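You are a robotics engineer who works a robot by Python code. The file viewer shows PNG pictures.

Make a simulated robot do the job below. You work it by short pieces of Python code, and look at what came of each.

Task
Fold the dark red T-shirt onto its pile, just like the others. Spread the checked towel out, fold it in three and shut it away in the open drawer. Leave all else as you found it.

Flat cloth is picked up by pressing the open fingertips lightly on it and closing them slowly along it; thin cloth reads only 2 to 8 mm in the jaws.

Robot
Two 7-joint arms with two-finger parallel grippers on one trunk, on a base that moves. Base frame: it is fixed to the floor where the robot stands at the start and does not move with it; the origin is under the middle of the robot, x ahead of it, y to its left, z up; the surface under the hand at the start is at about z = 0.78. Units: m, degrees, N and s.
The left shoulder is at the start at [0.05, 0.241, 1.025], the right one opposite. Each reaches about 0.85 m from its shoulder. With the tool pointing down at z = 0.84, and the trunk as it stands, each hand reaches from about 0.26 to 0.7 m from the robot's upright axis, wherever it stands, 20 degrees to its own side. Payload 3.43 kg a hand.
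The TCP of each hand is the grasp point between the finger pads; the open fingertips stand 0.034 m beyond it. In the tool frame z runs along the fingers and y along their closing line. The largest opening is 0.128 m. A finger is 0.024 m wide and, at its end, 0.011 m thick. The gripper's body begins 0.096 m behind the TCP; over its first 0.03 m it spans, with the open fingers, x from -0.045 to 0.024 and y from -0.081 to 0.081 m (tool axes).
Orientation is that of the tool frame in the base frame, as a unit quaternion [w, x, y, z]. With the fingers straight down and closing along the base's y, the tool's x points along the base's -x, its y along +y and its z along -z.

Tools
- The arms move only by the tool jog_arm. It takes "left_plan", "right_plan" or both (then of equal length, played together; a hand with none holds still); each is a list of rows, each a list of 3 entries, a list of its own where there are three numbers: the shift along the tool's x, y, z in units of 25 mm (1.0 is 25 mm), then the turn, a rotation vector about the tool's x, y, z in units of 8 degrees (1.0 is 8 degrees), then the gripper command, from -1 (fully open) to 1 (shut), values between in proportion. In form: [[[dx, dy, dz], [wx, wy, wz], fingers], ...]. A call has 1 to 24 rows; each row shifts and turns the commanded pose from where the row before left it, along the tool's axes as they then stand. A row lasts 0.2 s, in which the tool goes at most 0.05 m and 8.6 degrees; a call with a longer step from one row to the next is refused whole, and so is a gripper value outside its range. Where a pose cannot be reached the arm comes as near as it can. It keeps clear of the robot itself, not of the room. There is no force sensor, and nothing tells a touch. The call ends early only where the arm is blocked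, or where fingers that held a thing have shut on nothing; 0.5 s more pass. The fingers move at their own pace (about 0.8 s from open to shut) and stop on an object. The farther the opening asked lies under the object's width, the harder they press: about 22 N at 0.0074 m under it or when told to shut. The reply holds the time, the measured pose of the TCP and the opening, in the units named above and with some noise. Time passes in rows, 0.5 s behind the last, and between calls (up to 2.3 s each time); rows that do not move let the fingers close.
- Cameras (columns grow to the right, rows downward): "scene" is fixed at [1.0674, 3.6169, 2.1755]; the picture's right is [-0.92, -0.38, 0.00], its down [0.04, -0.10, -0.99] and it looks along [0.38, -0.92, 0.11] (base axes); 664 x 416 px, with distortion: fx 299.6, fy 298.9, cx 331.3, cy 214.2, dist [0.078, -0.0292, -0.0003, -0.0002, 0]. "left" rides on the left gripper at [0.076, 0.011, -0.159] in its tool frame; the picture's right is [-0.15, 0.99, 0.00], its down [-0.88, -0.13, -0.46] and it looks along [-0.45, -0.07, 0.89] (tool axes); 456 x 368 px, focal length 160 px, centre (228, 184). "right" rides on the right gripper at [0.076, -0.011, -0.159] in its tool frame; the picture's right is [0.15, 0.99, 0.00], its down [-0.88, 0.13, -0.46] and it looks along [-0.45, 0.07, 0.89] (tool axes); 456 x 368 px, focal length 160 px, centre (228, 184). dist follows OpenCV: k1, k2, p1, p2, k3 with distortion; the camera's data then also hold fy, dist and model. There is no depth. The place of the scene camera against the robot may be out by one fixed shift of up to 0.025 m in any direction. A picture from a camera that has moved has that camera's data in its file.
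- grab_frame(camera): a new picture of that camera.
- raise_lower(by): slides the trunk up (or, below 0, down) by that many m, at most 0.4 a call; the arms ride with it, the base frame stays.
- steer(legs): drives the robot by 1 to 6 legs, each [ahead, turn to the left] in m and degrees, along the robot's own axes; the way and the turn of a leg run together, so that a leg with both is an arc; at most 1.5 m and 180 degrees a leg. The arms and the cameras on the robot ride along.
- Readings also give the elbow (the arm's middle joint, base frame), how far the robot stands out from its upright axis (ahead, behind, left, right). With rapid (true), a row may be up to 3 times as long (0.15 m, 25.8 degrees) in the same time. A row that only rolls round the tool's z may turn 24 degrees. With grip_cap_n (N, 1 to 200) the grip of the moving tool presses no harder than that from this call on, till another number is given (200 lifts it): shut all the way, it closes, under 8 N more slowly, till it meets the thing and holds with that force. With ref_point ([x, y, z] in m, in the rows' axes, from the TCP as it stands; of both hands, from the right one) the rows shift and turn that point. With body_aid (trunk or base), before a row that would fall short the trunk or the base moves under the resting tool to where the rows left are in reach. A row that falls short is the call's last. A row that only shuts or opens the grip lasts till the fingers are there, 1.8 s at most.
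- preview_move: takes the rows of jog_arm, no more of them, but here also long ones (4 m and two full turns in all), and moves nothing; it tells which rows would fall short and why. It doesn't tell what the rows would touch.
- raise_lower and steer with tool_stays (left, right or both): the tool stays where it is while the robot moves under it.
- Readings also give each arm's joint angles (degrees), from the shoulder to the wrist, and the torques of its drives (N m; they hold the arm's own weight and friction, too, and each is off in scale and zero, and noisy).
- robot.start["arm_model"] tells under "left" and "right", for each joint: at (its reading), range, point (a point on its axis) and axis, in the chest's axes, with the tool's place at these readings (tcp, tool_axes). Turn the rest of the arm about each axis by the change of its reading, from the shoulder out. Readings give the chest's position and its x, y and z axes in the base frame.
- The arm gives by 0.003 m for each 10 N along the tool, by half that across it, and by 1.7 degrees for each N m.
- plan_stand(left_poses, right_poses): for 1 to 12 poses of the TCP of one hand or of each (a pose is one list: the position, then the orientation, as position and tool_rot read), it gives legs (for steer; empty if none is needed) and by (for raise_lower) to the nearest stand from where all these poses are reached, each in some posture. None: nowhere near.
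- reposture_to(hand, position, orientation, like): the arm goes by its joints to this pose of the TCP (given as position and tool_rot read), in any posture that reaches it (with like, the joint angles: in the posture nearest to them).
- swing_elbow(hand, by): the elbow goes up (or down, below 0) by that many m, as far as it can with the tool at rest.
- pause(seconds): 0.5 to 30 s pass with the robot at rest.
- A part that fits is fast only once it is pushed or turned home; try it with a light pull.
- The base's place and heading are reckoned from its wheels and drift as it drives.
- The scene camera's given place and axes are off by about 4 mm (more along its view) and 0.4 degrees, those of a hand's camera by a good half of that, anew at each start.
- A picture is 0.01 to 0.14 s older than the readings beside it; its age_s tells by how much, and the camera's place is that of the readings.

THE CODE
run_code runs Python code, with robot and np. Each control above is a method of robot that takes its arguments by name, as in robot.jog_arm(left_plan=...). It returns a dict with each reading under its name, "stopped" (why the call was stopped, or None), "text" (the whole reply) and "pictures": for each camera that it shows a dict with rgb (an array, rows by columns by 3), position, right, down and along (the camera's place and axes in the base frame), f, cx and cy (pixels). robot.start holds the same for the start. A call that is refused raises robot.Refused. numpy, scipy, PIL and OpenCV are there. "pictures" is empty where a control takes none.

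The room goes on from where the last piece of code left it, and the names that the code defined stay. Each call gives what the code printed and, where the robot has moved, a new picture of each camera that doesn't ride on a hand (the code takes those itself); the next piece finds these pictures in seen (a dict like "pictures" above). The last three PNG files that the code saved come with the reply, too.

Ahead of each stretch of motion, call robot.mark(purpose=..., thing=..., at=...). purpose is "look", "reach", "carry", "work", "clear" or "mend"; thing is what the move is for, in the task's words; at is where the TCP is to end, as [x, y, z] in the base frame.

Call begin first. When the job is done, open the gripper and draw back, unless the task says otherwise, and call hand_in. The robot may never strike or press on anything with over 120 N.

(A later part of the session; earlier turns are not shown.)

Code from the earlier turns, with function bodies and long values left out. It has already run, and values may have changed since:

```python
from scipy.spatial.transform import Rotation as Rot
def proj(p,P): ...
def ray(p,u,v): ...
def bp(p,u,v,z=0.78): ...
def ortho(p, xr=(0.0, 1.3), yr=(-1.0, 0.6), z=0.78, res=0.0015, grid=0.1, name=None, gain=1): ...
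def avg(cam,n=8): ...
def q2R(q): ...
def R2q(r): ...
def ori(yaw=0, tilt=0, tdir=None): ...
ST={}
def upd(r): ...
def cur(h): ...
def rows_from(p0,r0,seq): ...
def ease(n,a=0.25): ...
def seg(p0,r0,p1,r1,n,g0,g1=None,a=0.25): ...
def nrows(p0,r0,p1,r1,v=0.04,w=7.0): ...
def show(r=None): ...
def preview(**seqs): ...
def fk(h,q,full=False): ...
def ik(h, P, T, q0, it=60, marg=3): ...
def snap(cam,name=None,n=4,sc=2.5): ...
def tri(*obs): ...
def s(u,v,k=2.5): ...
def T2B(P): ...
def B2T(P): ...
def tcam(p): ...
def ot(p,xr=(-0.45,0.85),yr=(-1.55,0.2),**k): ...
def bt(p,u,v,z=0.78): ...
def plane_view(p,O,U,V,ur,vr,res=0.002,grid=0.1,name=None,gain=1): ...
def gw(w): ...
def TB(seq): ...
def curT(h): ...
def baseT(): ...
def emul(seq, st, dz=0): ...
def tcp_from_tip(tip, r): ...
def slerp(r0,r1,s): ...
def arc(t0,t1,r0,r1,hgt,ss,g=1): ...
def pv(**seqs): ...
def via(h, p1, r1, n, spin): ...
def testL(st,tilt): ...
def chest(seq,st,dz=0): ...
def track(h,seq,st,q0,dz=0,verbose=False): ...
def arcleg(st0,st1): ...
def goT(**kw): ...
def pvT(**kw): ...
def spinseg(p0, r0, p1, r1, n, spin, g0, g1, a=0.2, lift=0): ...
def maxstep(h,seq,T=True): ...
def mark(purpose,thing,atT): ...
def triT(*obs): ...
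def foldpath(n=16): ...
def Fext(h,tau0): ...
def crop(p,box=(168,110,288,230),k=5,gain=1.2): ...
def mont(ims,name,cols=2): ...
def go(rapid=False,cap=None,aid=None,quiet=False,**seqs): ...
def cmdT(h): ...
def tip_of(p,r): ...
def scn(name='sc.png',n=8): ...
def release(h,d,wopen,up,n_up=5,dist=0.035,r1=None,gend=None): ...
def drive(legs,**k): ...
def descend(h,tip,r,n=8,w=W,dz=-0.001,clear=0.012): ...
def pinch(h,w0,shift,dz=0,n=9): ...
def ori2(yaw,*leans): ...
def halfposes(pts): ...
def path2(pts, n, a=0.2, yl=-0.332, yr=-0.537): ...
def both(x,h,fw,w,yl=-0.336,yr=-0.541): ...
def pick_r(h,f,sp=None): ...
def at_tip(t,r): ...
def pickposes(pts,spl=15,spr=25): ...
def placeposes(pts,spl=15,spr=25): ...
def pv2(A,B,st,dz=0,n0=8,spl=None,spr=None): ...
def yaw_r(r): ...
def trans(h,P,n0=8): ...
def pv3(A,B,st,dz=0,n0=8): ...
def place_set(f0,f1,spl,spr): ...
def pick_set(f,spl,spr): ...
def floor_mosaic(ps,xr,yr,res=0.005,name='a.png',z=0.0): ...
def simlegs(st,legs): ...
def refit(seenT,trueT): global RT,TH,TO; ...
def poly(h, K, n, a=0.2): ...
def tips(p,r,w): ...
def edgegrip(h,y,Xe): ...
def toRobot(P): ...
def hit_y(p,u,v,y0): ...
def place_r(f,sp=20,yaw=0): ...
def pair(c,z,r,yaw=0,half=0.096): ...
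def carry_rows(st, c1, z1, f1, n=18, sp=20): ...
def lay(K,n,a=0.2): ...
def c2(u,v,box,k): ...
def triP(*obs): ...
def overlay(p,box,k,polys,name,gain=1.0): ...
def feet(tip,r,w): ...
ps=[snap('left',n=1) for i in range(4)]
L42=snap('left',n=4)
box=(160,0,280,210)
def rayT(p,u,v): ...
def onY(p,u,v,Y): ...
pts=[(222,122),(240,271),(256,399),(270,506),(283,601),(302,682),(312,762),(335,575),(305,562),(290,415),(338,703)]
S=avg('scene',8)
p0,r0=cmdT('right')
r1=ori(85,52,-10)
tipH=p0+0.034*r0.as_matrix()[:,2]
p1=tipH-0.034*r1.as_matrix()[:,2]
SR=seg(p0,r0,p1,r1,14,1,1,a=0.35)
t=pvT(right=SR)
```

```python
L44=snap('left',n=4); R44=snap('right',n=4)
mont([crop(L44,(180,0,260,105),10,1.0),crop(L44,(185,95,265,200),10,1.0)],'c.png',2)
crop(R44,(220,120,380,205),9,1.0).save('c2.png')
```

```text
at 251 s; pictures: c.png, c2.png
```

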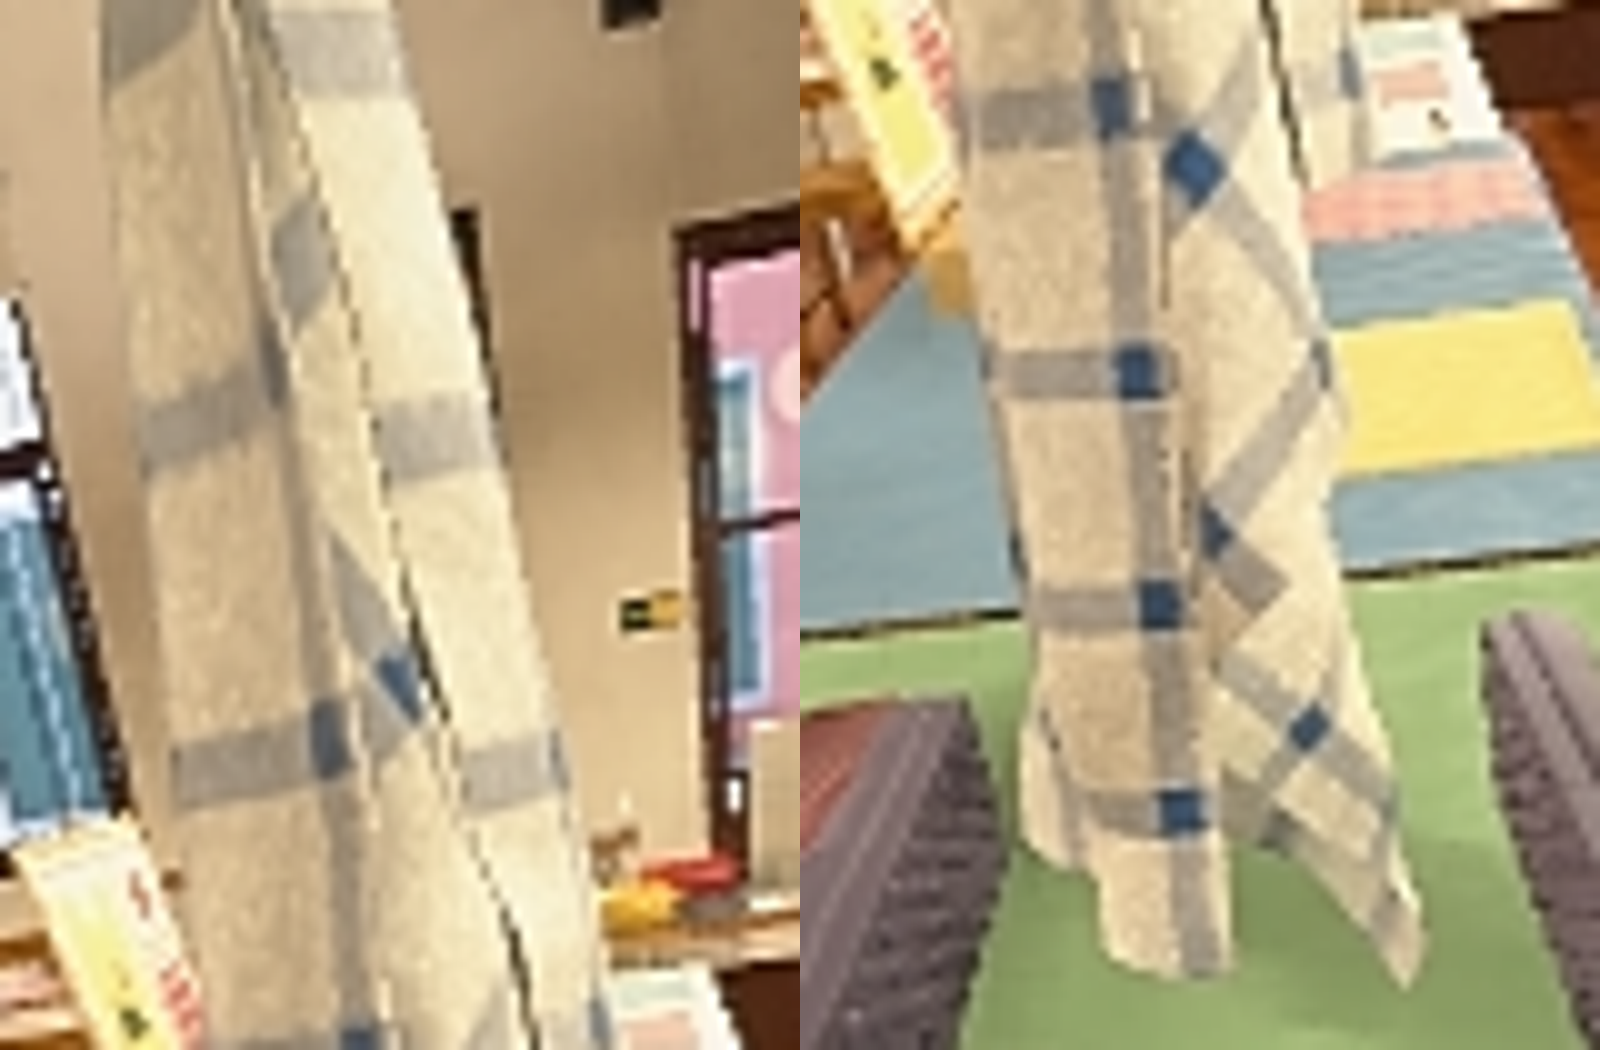

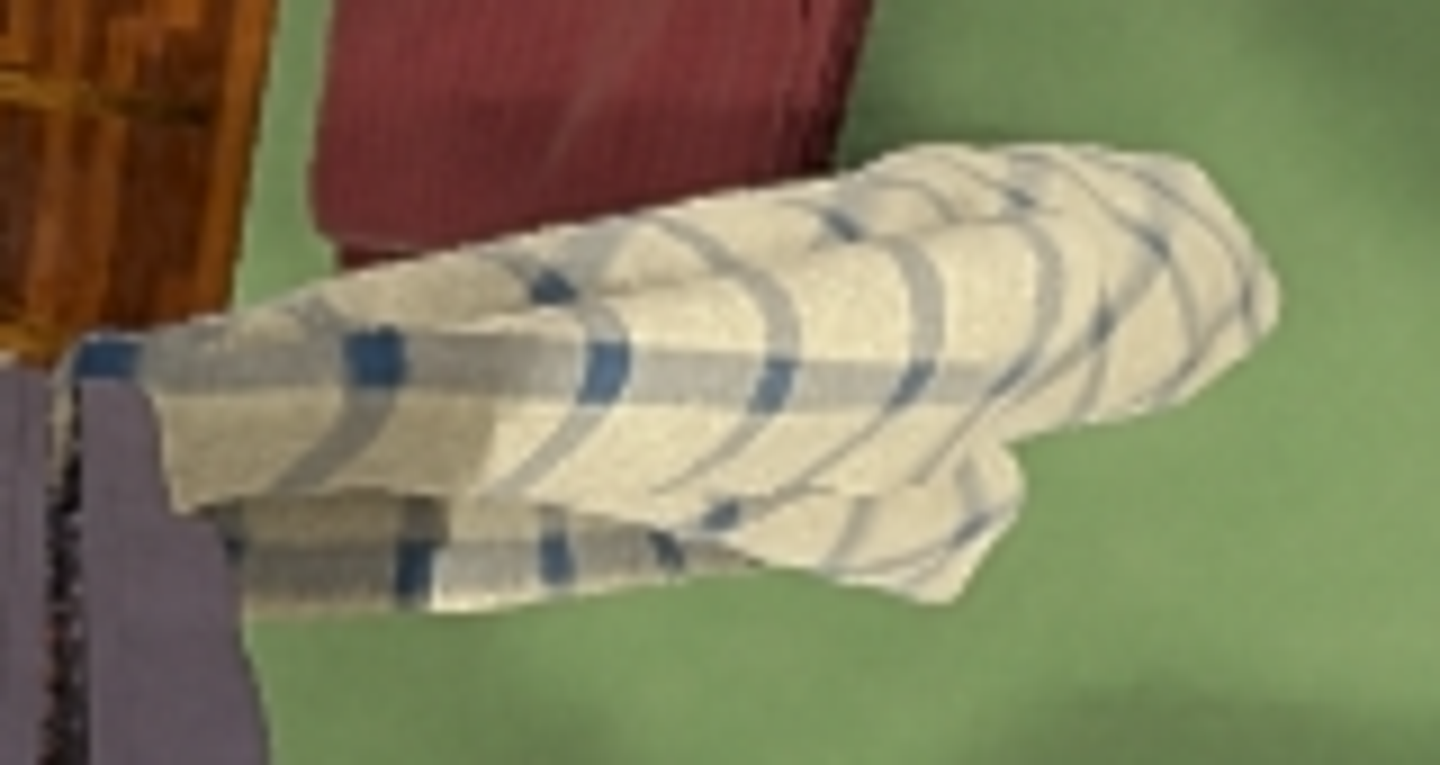

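```python
def La(u,v): return c2(u,v,(180,0),10)
def Lb(u,v): return c2(u-800,v,(185,95),10)
def Rr(u,v): return c2(u,v,(220,120),9)
def t2(a,b):
    X,e=tri((L44,*a),(R44,*b)); return np.round(B2T(X),3),round(float(np.abs(e).max()),1)
Rp={'f2':(378,358),'f3':(607,370),'f4':(772,385),'f5':(912,380),'f6':(1010,380),'m1':(720,515),'m2':(975,525),'e1a':(415,570),'e1b':(555,560),'e1c':(665,548),'C?':(905,490),'mt':(950,600),'mt2':(1020,490),'bot':(1278,310),'bot2':(1180,405)}
Lp={'fa':La(555,760),'fb':La(600,1025),'ma':La(400,690),'mb':Lb(1195,170),'mc':Lb(1320,360),'md':Lb(1210,530),'e0':La(265,350),'e1':La(328,740),'e2':Lb(1110,105),'e3':Lb(1137,372),'e4':Lb(1160,603),'e5':Lb(1183,812),'C':Lb(1312,188),'mt':Lb(1335,490),'E':Lb(1408,985),'D':Lb(1230,965),'b':Lb(1310,727)}
for kr,r_ in Rp.items():
    print(kr,[(kl,*t2(l_,Rr(*r_))) for kl,l_ in Lp.items() if t2(l_,Rr(*r_))[1]<2.0])
print(B2T(R44['position']))
```

```text
f2 []
f3 []
f4 [('ma', array([ 0.207, -0.91 ,  1.201]), 1.3), ('e2', array([ 0.229, -0.903,  1.141]), 0.6)]
f5 [('fa', array([ 0.181, -0.917,  1.187]), 0.5), ('mb', array([ 0.209, -0.909,  1.123]), 1.9), ('e4', array([ 0.238, -0.899,  1.026]), 0.4)]
f6 [('fb', array([ 0.178, -0.916,  1.138]), 0.6), ('mc', array([ 0.193, -0.91 ,  1.079]), 1.5), ('e5', array([ 0.237, -0.898,  0.961]), 1.8), ('C', array([ 0.187, -0.914,  1.116]), 0.5), ('D', array([ 0.241, -0.894,  0.912]), 1.8)]
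m1 [('ma', array([ 0.206, -0.88 ,  1.202]), 0.3)]
m2 [('fb', array([ 0.175, -0.882,  1.143]), 0.4), ('mc', array([ 0.188, -0.873,  1.09 ]), 0.4), ('C', array([ 0.183, -0.879,  1.123]), 1.4), ('D', array([ 0.228, -0.846,  0.949]), 0.7)]
e1a []
e1b [('e0', array([ 0.218, -0.871,  1.248]), 0.1)]
e1c [('e1', array([ 0.219, -0.867,  1.197]), 0.4)]
C? [('fa', array([ 0.178, -0.894,  1.187]), 0.9), ('md', array([ 0.219, -0.87 ,  1.056]), 0.7), ('e4', array([ 0.229, -0.867,  1.039]), 1.1), ('e5', array([ 0.238, -0.858,  0.989]), 1.8)]
mt [('fb', array([ 0.174, -0.864,  1.145]), 0.5), ('mc', array([ 0.187, -0.852,  1.097]), 0.2), ('C', array([ 0.182, -0.86 ,  1.127]), 1.5), ('D', array([ 0.223, -0.821,  0.967]), 0.5)]
mt2 [('mc', array([ 0.186, -0.884,  1.086]), 1.2), ('mt', array([ 0.189, -0.879,  1.058]), 0.6), ('D', array([ 0.227, -0.86 ,  0.936]), 0.9), ('b', array([ 0.203, -0.87 ,  1.002]), 1.2)]
bot [('E', array([ 0.186, -0.932,  0.866]), 0.0)]
bot2 []
[ 0.0643 -0.9549  1.5228]
at 251 s; pictures: none, as the robot has not moved
```

```python
def onray_dist(p,uv,P0,d):
    o,r=rayT(p,*uv); r=r/np.linalg.norm(r); b=r@(o-P0); c=(o-P0)@(o-P0)-d*d; disc=b*b-c
    if disc<0: return o-b*r,o-b*r
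    return o+r*(-b-np.sqrt(disc)),o+r*(-b+np.sqrt(disc))
for Y in(-0.85,-0.86,-0.87,-0.88):
    P=[onY(L44,*Lp[k],Y) for k in('e0','e1','e2','e3','e4','e5','D')]
    print(Y,np.round([p[2] for p in P],3),np.round(np.diff([p[2] for p in P]),3),np.round(P[-1],3))
Dg=np.array([0.231,-0.865,0.932])
for hd,tl in[(-55,80),(-50,80),(-45,80),(-50,70)]:
    rD=ori(hd+180,tl,hd); z=rD.as_matrix()[:,2]
    tipD=Dg+[0,0,0.02]+z*0.025
    pre=tipD-z*(0.034+0.08)
    SL=poly('left',[(pre-z*0.03+[0.01,0.015,0.03],slerp(cmdT('left')[1],rD,0.7),gw(0.05)),(pre,rD,gw(0.045))],10)
    fin=[(tipD-z*0.034,rD,gw(0.04))]
    print(hd,tl,np.round(pre,3),maxstep('left',SL),pvT(left=SL+fin))
```

```text
-0.85 [1.246 1.197 1.149 1.099 1.048 0.993 0.944] [-0.049 -0.048 -0.049 -0.051 -0.055 -0.048] [ 0.227 -0.85   0.944]
-0.86 [1.247 1.197 1.147 1.096 1.043 0.986 0.937] [-0.05  -0.05  -0.051 -0.053 -0.057 -0.05 ] [ 0.229 -0.86   0.937]
-0.87 [1.248 1.197 1.146 1.093 1.039 0.98  0.929] [-0.052 -0.051 -0.052 -0.054 -0.059 -0.051] [ 0.231 -0.87   0.929]
-0.88 [1.25  1.197 1.144 1.09  1.034 0.974 0.921] [-0.053 -0.053 -0.054 -0.056 -0.061 -0.053] [ 0.233 -0.88   0.921]
-55 80 [ 0.181 -0.793  0.967] (np.float64(0.0216281438397571), np.float64(3.62499293915216)) left hand would fall short: row 9, 10, 11 (row 9: the arm would meet the robot's body; short by 0.006 m and 1.0 degrees; another posture of the arm reaches the last pose; with body_aid the robot looks for a place from which the rows are in reach)
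-50 80 [ 0.175 -0.798  0.967] (np.float64(0.023437370650932616), np.float64(4.09764009725061)) left hand would fall short: row 8, 9, 10, 11 (row 8: the arm would meet the robot's body; short by 0.012 m and 2.0 degrees; another posture of the arm reaches the last pose; with body_aid the robot looks for a place from which the rows are in reach)
-45 80 [ 0.169 -0.803  0.967] (np.float64(0.024998859260155), np.float64(4.681230131880111)) left hand would fall short: row 7, 8, 9, 10, 11 (row 7: the arm would meet the robot's body; short by 0.009 m and 2.0 degrees; another posture of the arm reaches the last pose; with body_aid the robot looks for a place from which the rows are in reach)
-50 70 [ 0.177 -0.801  0.982] (np.float64(0.021182313404751157), np.float64(4.31782755229387)) left hand would fall short: row 8, 9, 10, 11 (row 8: the arm would meet the robot's body; short by 0.021 m and 4.0 degrees; another posture of the arm reaches the last pose; with body_aid the robot looks for a place from which the rows are in reach)
at 251 s; pictures: scene
```

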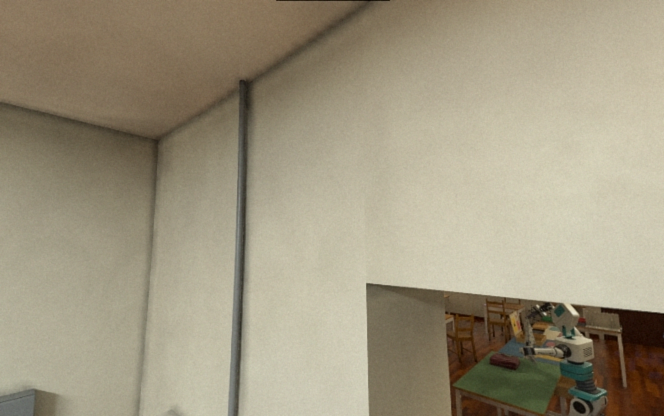

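```python
Dg=np.array([0.228,-0.854,0.941])
for hd,tl,back in[(-58,85,0.07),(-60,80,0.07),(-60,88,0.07),(-63,80,0.07),(-66,80,0.07),(-70,80,0.07),(-55,88,0.05),(-55,95,0.05)]:
    rD=ori(hd+180,tl,hd); z=rD.as_matrix()[:,2]
    tipD=Dg+[0,0,0.02]+z*0.025
    pre=tipD-z*(0.034+back)
    SL=poly('left',[(pre-z*0.03+[0.02,0.02,0.03],slerp(cmdT('left')[1],rD,0.6),gw(0.05)),(pre,rD,gw(0.045))],10)
    fin=[(tipD-z*0.034,rD,gw(0.04))]
    print(hd,tl,np.round(pre,3),pvT(left=SL+fin)[:150])
```

```text
-58 85 [ 0.186 -0.787  0.968] every row is in reach
-60 80 [ 0.189 -0.787  0.975] every row is in reach
-60 88 [ 0.189 -0.786  0.964] every row is in reach
-63 80 [ 0.193 -0.785  0.975] every row is in reach
-66 80 [ 0.196 -0.783  0.975] every row is in reach
-70 80 [ 0.201 -0.781  0.975] every row is in reach
-55 88 [ 0.194 -0.806  0.963] left hand would fall short: row 10, 11 (row 10: the arm would meet the robot's body; short by 0.005 m and 1.0 degrees; another posture of the arm reac
-55 95 [ 0.194 -0.806  0.956] left hand would fall short: row 11 (row 11: the arm would meet the robot's body; short by 0.019 m and 0.0 degrees; another posture of the arm reaches 
at 251 s; pictures: scene
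```

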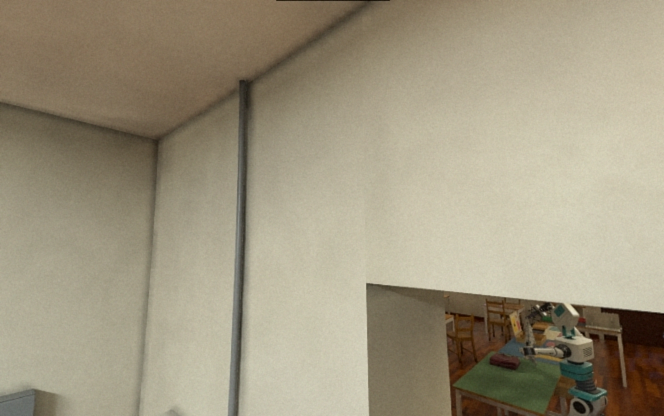

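```python
hd,tl=-61,82
rD=ori(hd+180,tl,hd); z=rD.as_matrix()[:,2]
tipD=Dg+[0,0,0.02]+z*0.025
pre=tipD-z*(0.034+0.07)
SL=poly('left',[(pre-z*0.035+[0.02,0.015,0.035],slerp(cmdT('left')[1],rD,0.7),gw(0.05)),(pre,rD,gw(0.045))],8,a=0.3)
t=pvT(left=SL); print(t,maxstep('left',SL))
if 'every' in t and 'short' not in t:
    mark('reach','checked towel',SL[-1][0])
    goT(left=SL)
    L45=snap('left','l45.png',n=3); R45=snap('right',n=3)
    crop(L45,(160,90,310,230),7,1.0).save('c.png')
```

```text
every row is in reach (np.float64(0.027748856163210985), np.float64(4.118264143433512))
left err mm [ 0.5 -0.1 -0.3] deg 0.2 w 0.0456 q [0.9, 18.4, -36.1, 122.5, -163.2, 29.4, -0.4]
  T left [ 0.1906 -0.7855  0.9717] tau [5.71, -1.02, 1.52, 6.83, -0.19, -1.05, 0.16] elbow [-0.0661 -0.3335  0.913 ]
at 253 s; pictures: scene, l45.png, c.png
```

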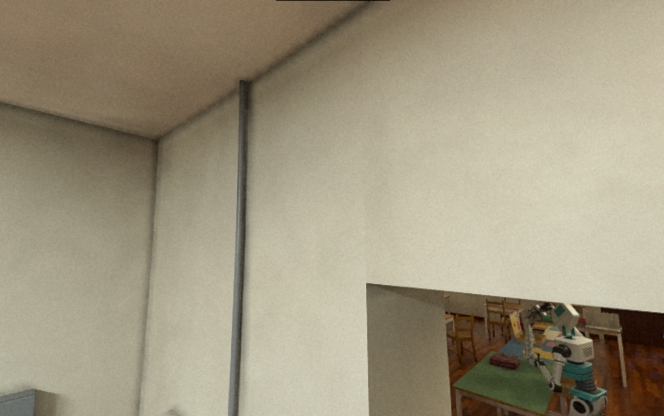

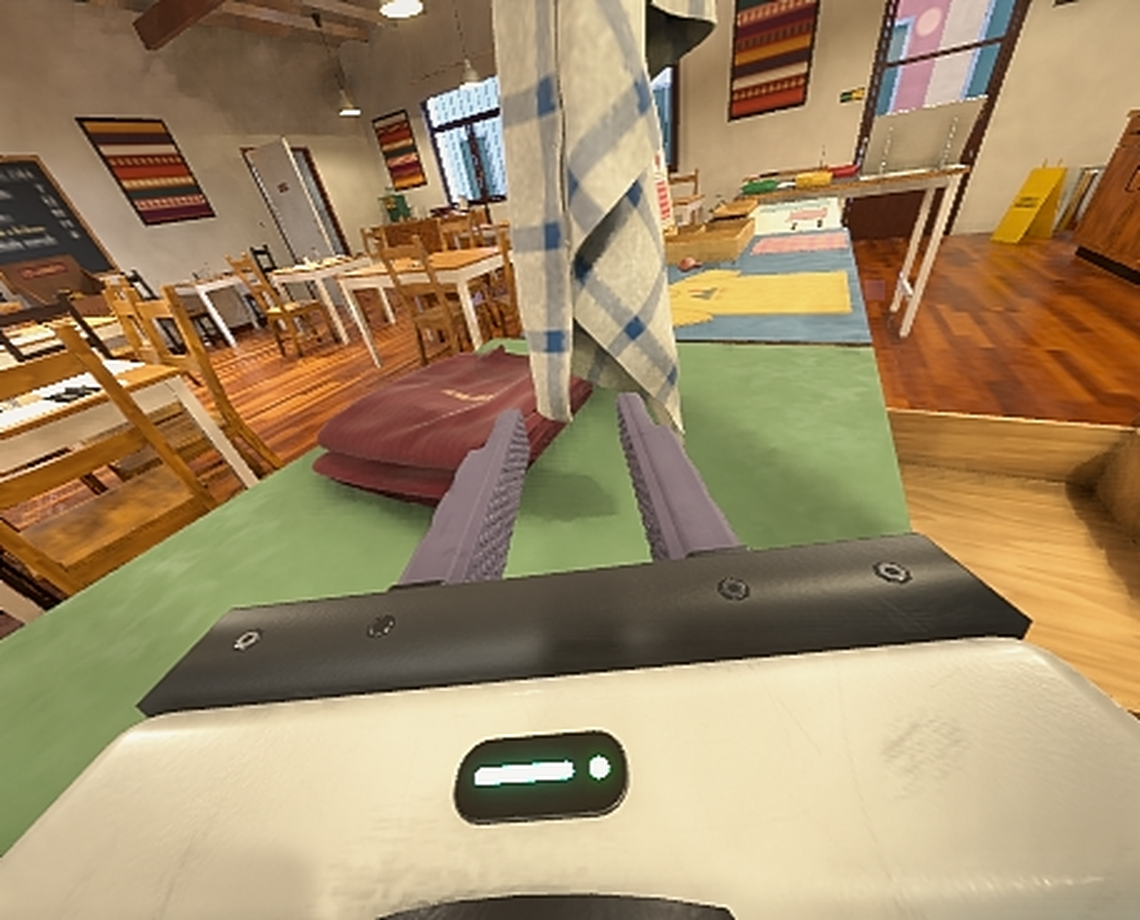

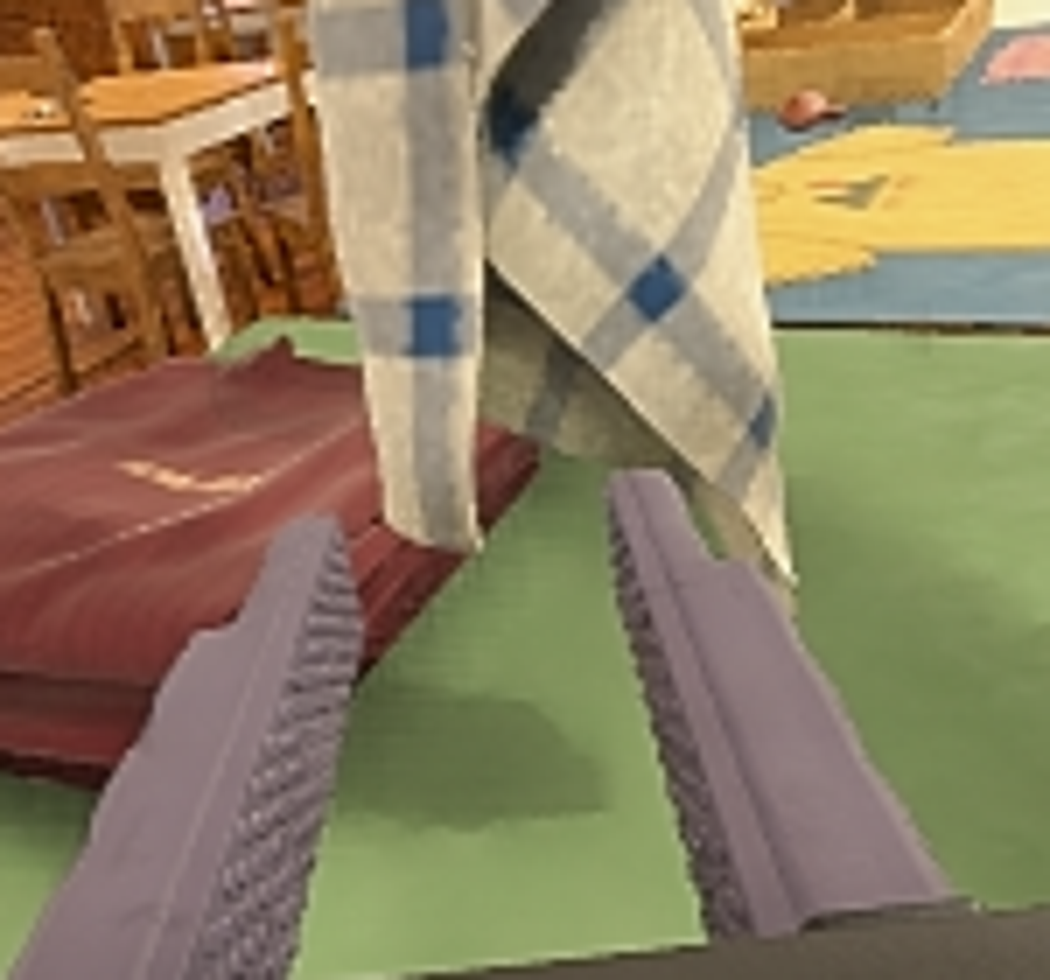

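```python
def Lc(u,v): return c2(u,v,(160,90),7)
def t3(a,b):
    X,e=tri((L44,*a),(L45,*b)); return np.round(B2T(X),4),round(float(np.abs(e).max()),1)
for nm,a,b in [('e4',Lp['e4'],Lc(427,35)),('e5',Lp['e5'],Lc(435,326)),('D',Lp['D'],Lc(482,550)),('Dfold',Lb(1102,945),Lc(385,522)),('b',Lp['b'],Lc(656,290)),('bedge',Lb(1260,780),Lc(590,370)),('stripe end',Lb(1197,975),Lc(445,545))]:
    print(nm,*t3(a,b))
print(tip_of(*curT('left')), curT('left')[0]+0.034*z)
```

```text
e4 [ 0.2281 -0.8579  1.0459] 1.2
e5 [ 0.2302 -0.8476  0.9962] 1.2
D [ 0.2268 -0.8476  0.9468] 0.2
Dfold [ 0.2645 -0.8657  0.941 ] 0.5
b [ 0.202  -0.8956  0.9881] 0.7
bedge [ 0.2188 -0.897   0.9701] 0.4
stripe end [ 0.2349 -0.8446  0.9478] 0.7
[ 0.2068 -0.815   0.9551] [ 0.2069 -0.8149  0.967 ]
at 253 s; pictures: none, as the robot has not moved
```

```python
p0,r0=cmdT('left')
for hd in(-56,-58,-61):
    rD=ori(hd+180,83,hd); z=rD.as_matrix()[:,2]
    tipD=np.array([0.2495,-0.8655,0.961])
    pg=tipD-0.034*z
    SL=poly('left',[(pg-z*0.035,slerp(r0,rD,0.6),gw(0.043)),(pg,rD,gw(0.04))],5,a=0.3)
    t=pvT(left=SL); print(hd,t[:150])
    if 'every' in t and 'short' not in t: break
mark('reach','checked towel',SL[-1][0])
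goT(left=SL)
L46=snap('left',n=2)
crop(L46,(160,90,310,230),7,1.0).save('c.png')
```

```text
-56 left hand would fall short: row 4, 5 (row 4: the arm would meet the robot's body; short by 0.008 m and 1.0 degrees; another posture of the arm reaches
-58 every row is in reach
left err mm [-0.4  0.  -0. ] deg 0.2 w 0.0397 q [3.0, 1.2, -30.6, 109.7, -159.0, 29.8, -17.2]
  T left [ 0.2312 -0.837   0.9651] tau [7.2, -4.42, 0.26, 6.91, -0.03, -0.92, 0.17] elbow [-0.0818 -0.4226  0.902 ]
at 254 s; pictures: scene, c.png
```

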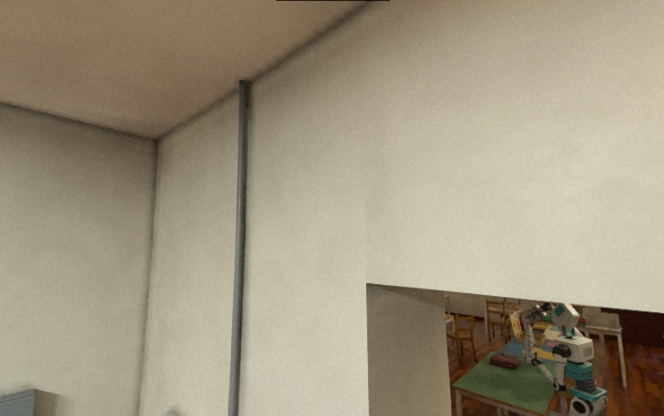

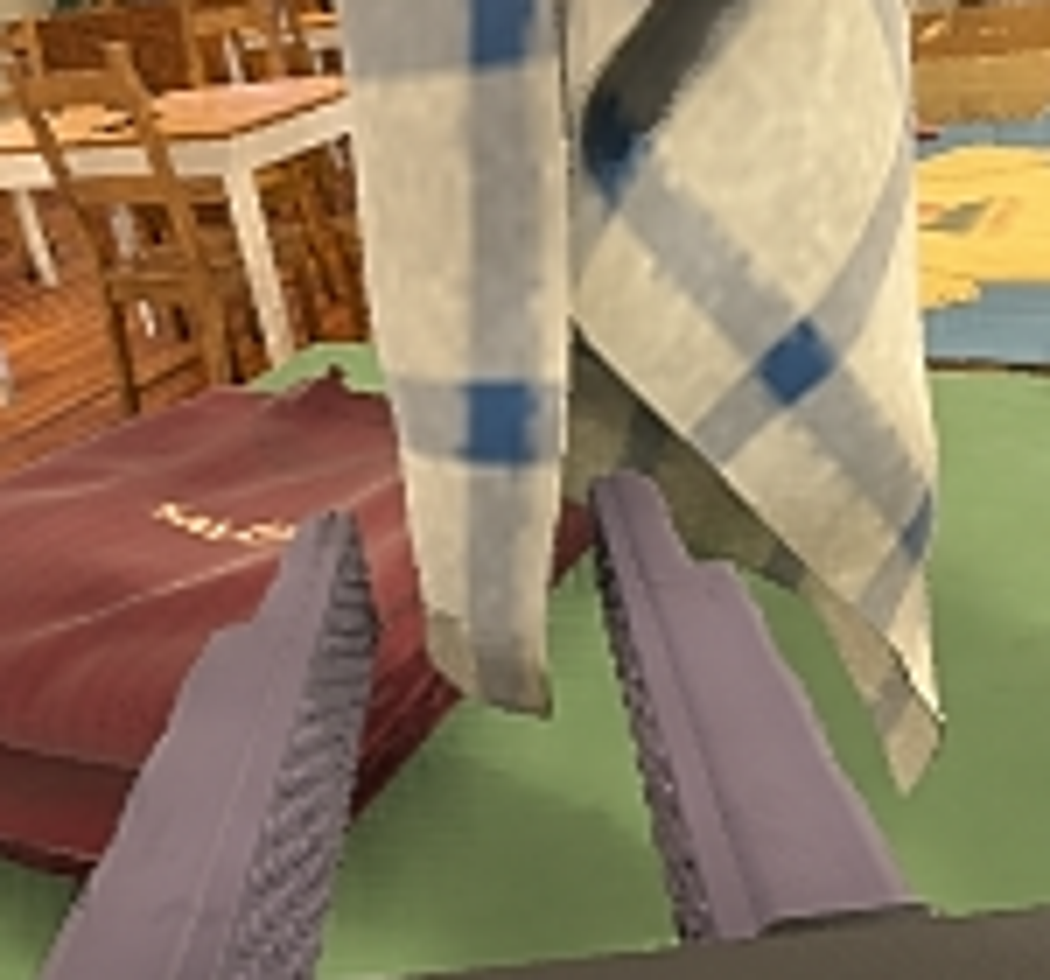

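```python
p0,r0=cmdT('left')
SL=[(p0,r0,gw(w)) for w in(0.028,0.016,0.004,0,0)]
goT(left=SL)
L47=snap('left',n=2)
crop(L47,(160,90,310,230),7,1.0).save('c.png')
```

```text
left err mm [-0.3 -0.2 -0.1] deg 0.2 w 0.0021 q [3.0, 1.2, -30.6, 109.6, -159.1, 29.8, -17.1]
  T left [ 0.2314 -0.8371  0.965 ] tau [7.03, -4.06, 0.28, 6.89, 0.05, -1.02, 0.11] elbow [-0.0818 -0.4226  0.902 ]
at 256 s; pictures: scene, c.png
```

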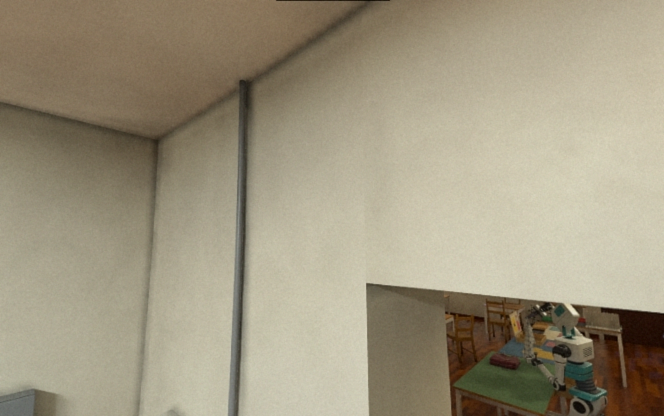

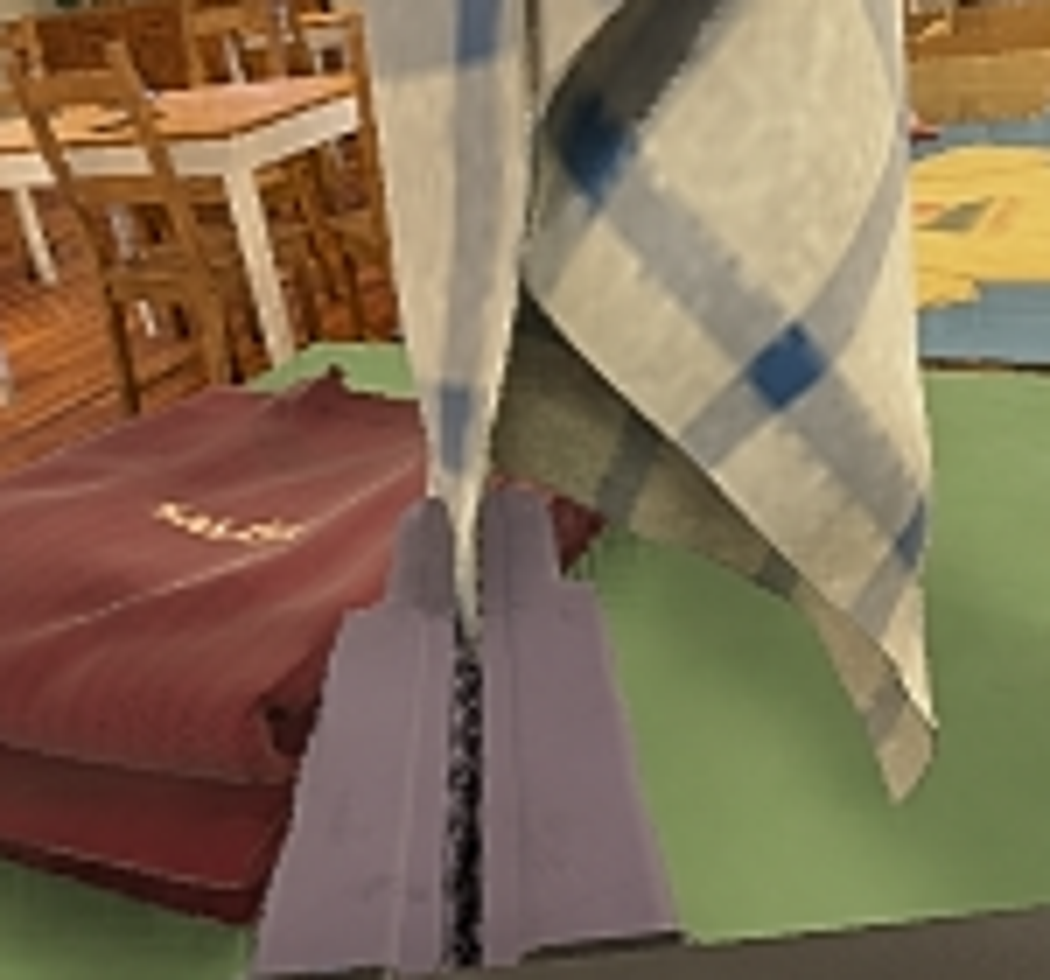

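```python
def uv(phi): 
    a=np.radians(phi); return np.array([np.cos(a),np.sin(a),0]),np.array([np.sin(a),-np.cos(a),0])
def tipc(h): 
    p,r=cmdT(h); return p+0.034*r.as_matrix()[:,2]
def at_t(t,r): return np.array(t)-0.034*r.as_matrix()[:,2]
tR0,tL0=tipc('right'),tipc('left'); print(tR0,tL0,np.linalg.norm(tR0-tL0))
def swing(phi,Af,off,zt,dend,n=24,tiltL=50,tiltR=(20,None)):
    u,v=uv(phi)
    tR1=np.array([Af[0],Af[1],zt])+v*off; tL1=tR1+u*dend+v*0.005
    rR0=cmdT('right')[1]; rL0=cmdT('left')[1]
    rR1=ori(phi+180,tiltR[0],phi if tiltR[1] is None else tiltR[1]); rL1=ori(phi,tiltL,phi-90)
    e0=(tL0-tR0); d0=np.linalg.norm(e0); e0/=d0; e1=(tL1-tR1)/np.linalg.norm(tL1-tR1)
    om=np.arccos(e0@e1); SL=[];SR=[]
    for s_ in ease(n,0.25):
        e=(np.sin((1-s_)*om)*e0+np.sin(s_*om)*e1)/np.sin(om)
        d=d0+(dend-d0)*s_-0.018*np.sin(np.pi*s_)
        tR=tR0+(tR1-tR0)*np.array([s_,s_,s_**1.5]); tL=tR+e*d
        rR=slerp(rR0,rR1,s_); rL=slerp(rL0,rL1,s_)
        SR.append((at_t(tR,rR),rR,1)); SL.append((at_t(tL,rL),rL,1))
    return SL,SR
for phi,Af in[(45,(0.075,-0.61)),(40,(0.075,-0.62)),(35,(0.075,-0.63))]:
    SL,SR=swing(phi,Af,0.30,1.11,0.418)
    print(phi,maxstep('left',SL),maxstep('right',SR),pvT(left=SL,right=SR))
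    print(np.round([x[0] for x in SL[::4]],3).tolist())
    print('L',[ (np.round(q).tolist(),round(e,4)) for q,e in track('left',SL,baseT(),ST['left_joint angles'],0.185)[5::6]])
    print('R',[ (np.round(q).tolist(),round(e,4)) for q,e in track('right',SR,baseT(),ST['right_joint angles'],0.185)[5::6]])
```

```text
[ 0.2174 -0.9048  1.3905] [ 0.2495 -0.8655  0.961 ] 0.4324867993443551
45 (np.float64(0.03413796691693585), np.float64(4.589488159408336)) (np.float64(0.019933678252905186), np.float64(6.905419863854669)) every row is in reach
[[0.238, -0.831, 0.967], [0.304, -0.766, 0.982], [0.394, -0.677, 1.01], [0.469, -0.605, 1.044], [0.526, -0.551, 1.083], [0.561, -0.518, 1.12]]
L [([21.0, 26.0, -29.0, 108.0, -135.0, 36.0, -25.0], np.float64(0.0001)), ([44.0, 44.0, -33.0, 89.0, -100.0, 47.0, -65.0], np.float64(0.0002)), ([65.0, 42.0, -37.0, 66.0, -99.0, 64.0, -98.0], np.float64(0.0002)), ([76.0, 40.0, -41.0, 56.0, -104.0, 69.0, -113.0], np.float64(0.0002))]
R [([121.0, 38.0, -64.0, 98.0, -94.0, 93.0, 112.0], np.float64(0.0001)), ([110.0, 38.0, -63.0, 94.0, -86.0, 87.0, 66.0], np.float64(0.0001)), ([102.0, 30.0, -68.0, 85.0, -83.0, 89.0, 21.0], np.float64(0.0001)), ([98.0, 22.0, -73.0, 77.0, -85.0, 91.0, -5.0], np.float64(0.0002))]
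40 (np.float64(0.03263541985897369), np.float64(4.667445621256178)) (np.float64(0.019447242092712383), np.float64(6.683117877221444)) every row is in reach
[[0.238, -0.832, 0.967], [0.307, -0.775, 0.982], [0.4, -0.699, 1.01], [0.477, -0.639, 1.044], [0.535, -0.594, 1.082], [0.568, -0.569, 1.12]]
L [([23.0, 25.0, -31.0, 106.0, -134.0, 35.0, -26.0], np.float64(0.0001)), ([48.0, 40.0, -36.0, 84.0, -99.0, 46.0, -69.0], np.float64(0.0002)), ([70.0, 36.0, -40.0, 58.0, -97.0, 63.0, -103.0], np.float64(0.0002)), ([81.0, 33.0, -44.0, 47.0, -102.0, 68.0, -119.0], np.float64(0.0002))]
R [([121.0, 38.0, -64.0, 98.0, -93.0, 94.0, 113.0], np.float64(0.0001)), ([111.0, 40.0, -63.0, 96.0, -85.0, 88.0, 68.0], np.float64(0.0001)), ([102.0, 34.0, -67.0, 89.0, -83.0, 90.0, 25.0], np.float64(0.0)), ([97.0, 28.0, -72.0, 84.0, -85.0, 91.0, 0.0], np.float64(0.0002))]
35 (np.float64(0.03119975320364837), np.float64(4.755012857847766)) (np.float64(0.01911293978094707), np.float64(6.462016434486581)) every row is in reach
[[0.238, -0.832, 0.967], [0.309, -0.785, 0.981], [0.404, -0.722, 1.009], [0.482, -0.673, 1.043], [0.54, -0.638, 1.082], [0.572, -0.621, 1.12]]
L [([25.0, 24.0, -33.0, 103.0, -133.0, 33.0, -27.0], np.float64(0.0001)), ([51.0, 36.0, -39.0, 79.0, -97.0, 45.0, -73.0], np.float64(0.0003)), ([74.0, 29.0, -43.0, 49.0, -95.0, 62.0, -109.0], np.float64(0.0001)), ([85.0, 24.0, -47.0, 35.0, -99.0, 67.0, -126.0], np.float64(0.0001))]
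R [([121.0, 38.0, -64.0, 98.0, -93.0, 95.0, 113.0], np.float64(0.0)), ([111.0, 42.0, -63.0, 97.0, -85.0, 90.0, 71.0], np.float64(0.0)), ([102.0, 38.0, -67.0, 93.0, -83.0, 91.0, 30.0], np.float64(0.0)), ([97.0, 34.0, -72.0, 90.0, -86.0, 92.0, 6.0], np.float64(0.0002))]
at 256 s; pictures: scene
```

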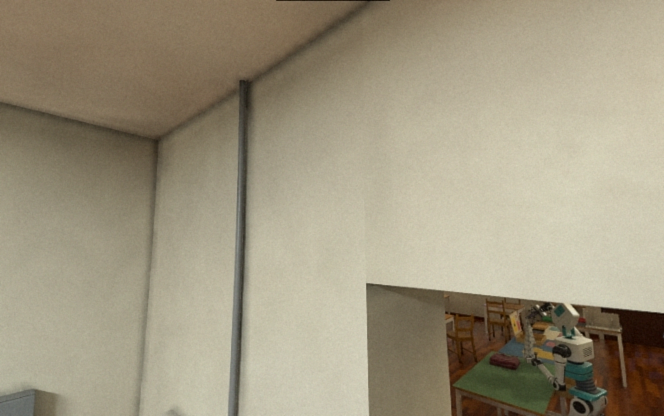

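```python
print(ST['stands out'])
b=baseT(); Rz=Rot.from_euler('z',21,degrees=True)
tgt=Rz.apply(curT('right')[0]-[b[0],b[1],0])+[b[0],b[1],0]
mark('carry','checked towel',tgt)
r=drive([[0,21]])
print(curT('left')[0],curT('right')[0],ST['left_grip_width'],ST['right_grip_width'])
R48=snap('right','r48.png',n=2); L48=snap('left','l48.png',n=2)
```

```text
[0.54, 0.28, 0.3, 0.47]
stopped None base [-0.231 -0.624  3.53 ] out [0.54, 0.28, 0.3, 0.47]
[ 0.2772 -0.6586  0.9648] [ 0.2607 -0.7325  1.4106] 0.0021 0.0023
at 259 s; pictures: scene, r48.png, l48.png
```

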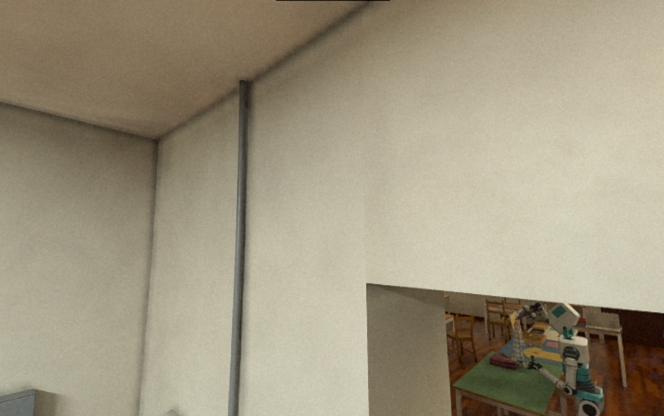

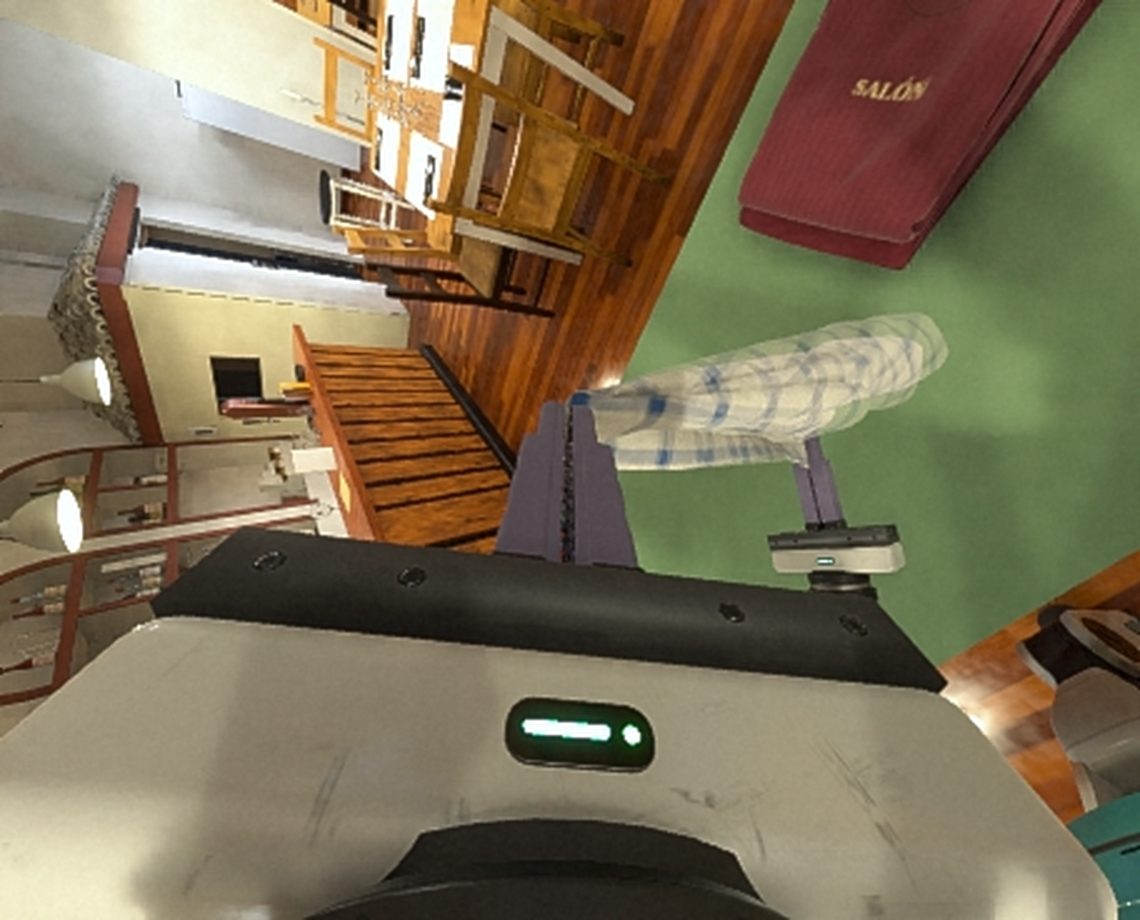

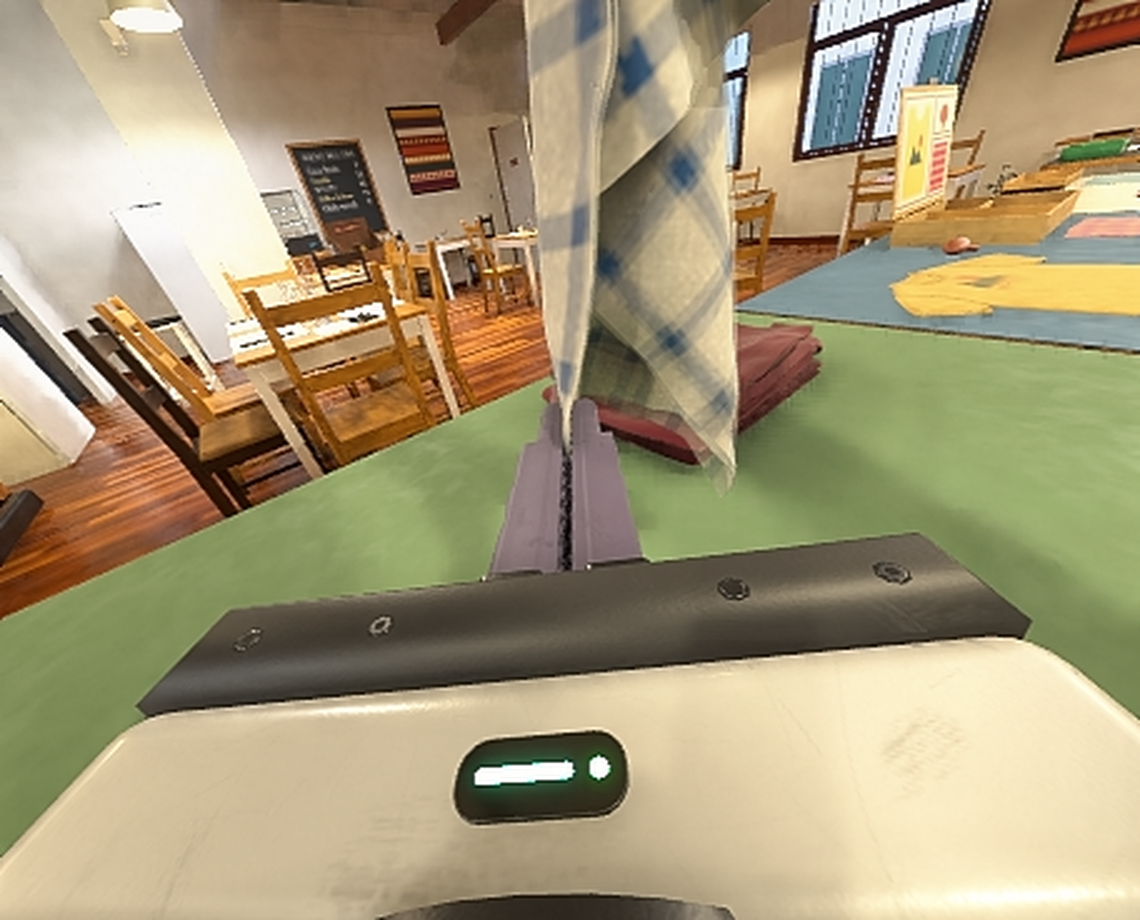

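```python
tR0,tL0=tipc('right'),tipc('left'); print(tR0,tL0,np.linalg.norm(tR0-tL0))
rR0=cmdT('right')[1]; rL0=cmdT('left')[1]
def par(r):
    M=r.as_matrix(); z=M[:,2]; tl=np.degrees(np.arccos(-z[2])); td=np.degrees(np.arctan2(z[1],z[0]))
    r2=ori(0,tl,td); d=(r2.inv()*r).as_rotvec(); return -np.degrees(d[2])%360,tl,td
print(par(rR0),par(rL0))
def swing2(tR1,tL1,pR1,pL1,n=24,ex=2.0):
    tR1=np.array(tR1);tL1=np.array(tL1)
    e0=(tL0-tR0); d0=np.linalg.norm(e0); e0/=d0; d1=np.linalg.norm(tL1-tR1); e1=(tL1-tR1)/d1
    om=np.arccos(e0@e1); SL=[];SR=[]
    pR0=np.array(par(rR0)); 
    for s_,s2 in zip(ease(n,0.25),ease(n,0.12)):
        e=(np.sin((1-s_)*om)*e0+np.sin(s_*om)*e1)/np.sin(om)
        d=d0+(d1-d0)*s_-0.03*np.sin(np.pi*s_)
        zf=s_**ex*(ex+1-ex*s_) if ex>0 else s_
        tR=tR0+(tR1-tR0)*np.array([s_,s_,zf]); tL=tR+e*d
        rR=ori(*(pR0+(np.array(pR1)-pR0)*s2)); rL=slerp(rL0,ori(*pL1),s_)
        SR.append((at_t(tR,rR),rR,1)); SL.append((at_t(tL,rL),rL,1))
    return SL,SR
SL,SR=swing2((0.355,-0.795,1.11),(0.36,-0.38,1.11),(255,25,20),(90,40,0),ex=2.2)
print(maxstep('left',SL),maxstep('right',SR),pvT(left=SL,right=SR))
print(np.round([x[0]+0.034*x[1].as_matrix()[:,2] for x in SL[::3]],3))
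def lay(tRa,tLa,rRa,rLa,Xend,zend,pR1,pL1,n=20):
    # tips go from the hanging pose down and toward the robot
    from scipy.interpolate import PchipInterpolator
    dx=tRa[0]-Xend; K=np.array([[0,tRa[2]],[0.035,tRa[2]-0.06],[dx*0.55,0.78+0.125],[dx*0.8,0.78+0.045],[dx,zend]])
    d=np.r_[0,np.cumsum(np.linalg.norm(np.diff(K,axis=0),axis=1))]; f=PchipInterpolator(d/d[-1],K); SL=[];SR=[]
    for s_ in ease(n,0.25):
        a,z_=f(s_); rR=slerp(rRa,ori(*pR1),s_); rL=slerp(rLa,ori(*pL1),s_)
        SR.append((at_t([tRa[0]-a,tRa[1],z_],rR),rR,1)); SL.append((at_t([tLa[0]-a,tLa[1],z_],rL),rL,1))
    return SL,SR
for pL1 in[(90,25,0),(90,35,0),(90,45,0)]:
    L2,R2=lay(np.array([0.355,-0.795,1.11]),np.array([0.36,-0.38,1.11]),SR[-1][1],SL[-1][1],0.06,0.788,(270,8,60),pL1)
    print(pL1,pvT(left=SL[1::2]+L2[1::2],right=SR[1::2]+R2[1::2]))
```

```text
[ 0.287  -0.7273  1.3897] [ 0.304  -0.6791  0.9607] 0.43205414356320976
(np.float64(106.06280656106578), np.float64(52.10410075365263), np.float64(11.032022408966718)) (np.float64(142.5076311404752), np.float64(83.06985923813303), np.float64(-37.4468855836412))
(np.float64(0.02444927073852714), np.float64(4.37348200181901)) (np.float64(0.022129840268730498), np.float64(6.861782741250253)) every row is in reach
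[[ 0.305 -0.673  0.963]
 [ 0.311 -0.628  0.977]
 [ 0.32  -0.559  0.993]
 [ 0.329 -0.501  0.999]
 [ 0.337 -0.453  1.001]
 [ 0.346 -0.415  1.011]
 [ 0.353 -0.39   1.044]
 [ 0.359 -0.381  1.092]]
(90, 25, 0) left hand would fall short: row 22 (row 22: joint 4, 5 at its end (1 is at the shoulder); short by 0.007 m and 0.0 degrees; another posture of the arm reaches the last pose; with body_aid the robot looks for a place from which the rows are in reach)
(90, 35, 0) left hand would fall short: row 20, 21, 22 (row 20: joint 4, 5 at its end (1 is at the shoulder); short by 0.037 m and 1.0 degrees; another posture of the arm reaches the last pose; with body_aid the robot looks for a place from which the rows are in reach)
(90, 45, 0) left hand would fall short: row 19, 20, 21, 22 (row 19: joint 4, 5 at its end (1 is at the shoulder); short by 0.053 m and 0.0 degrees; another posture of the arm reaches the last pose; with body_aid the robot looks for a place from which the rows are in reach)
at 263 s; pictures: scene
```

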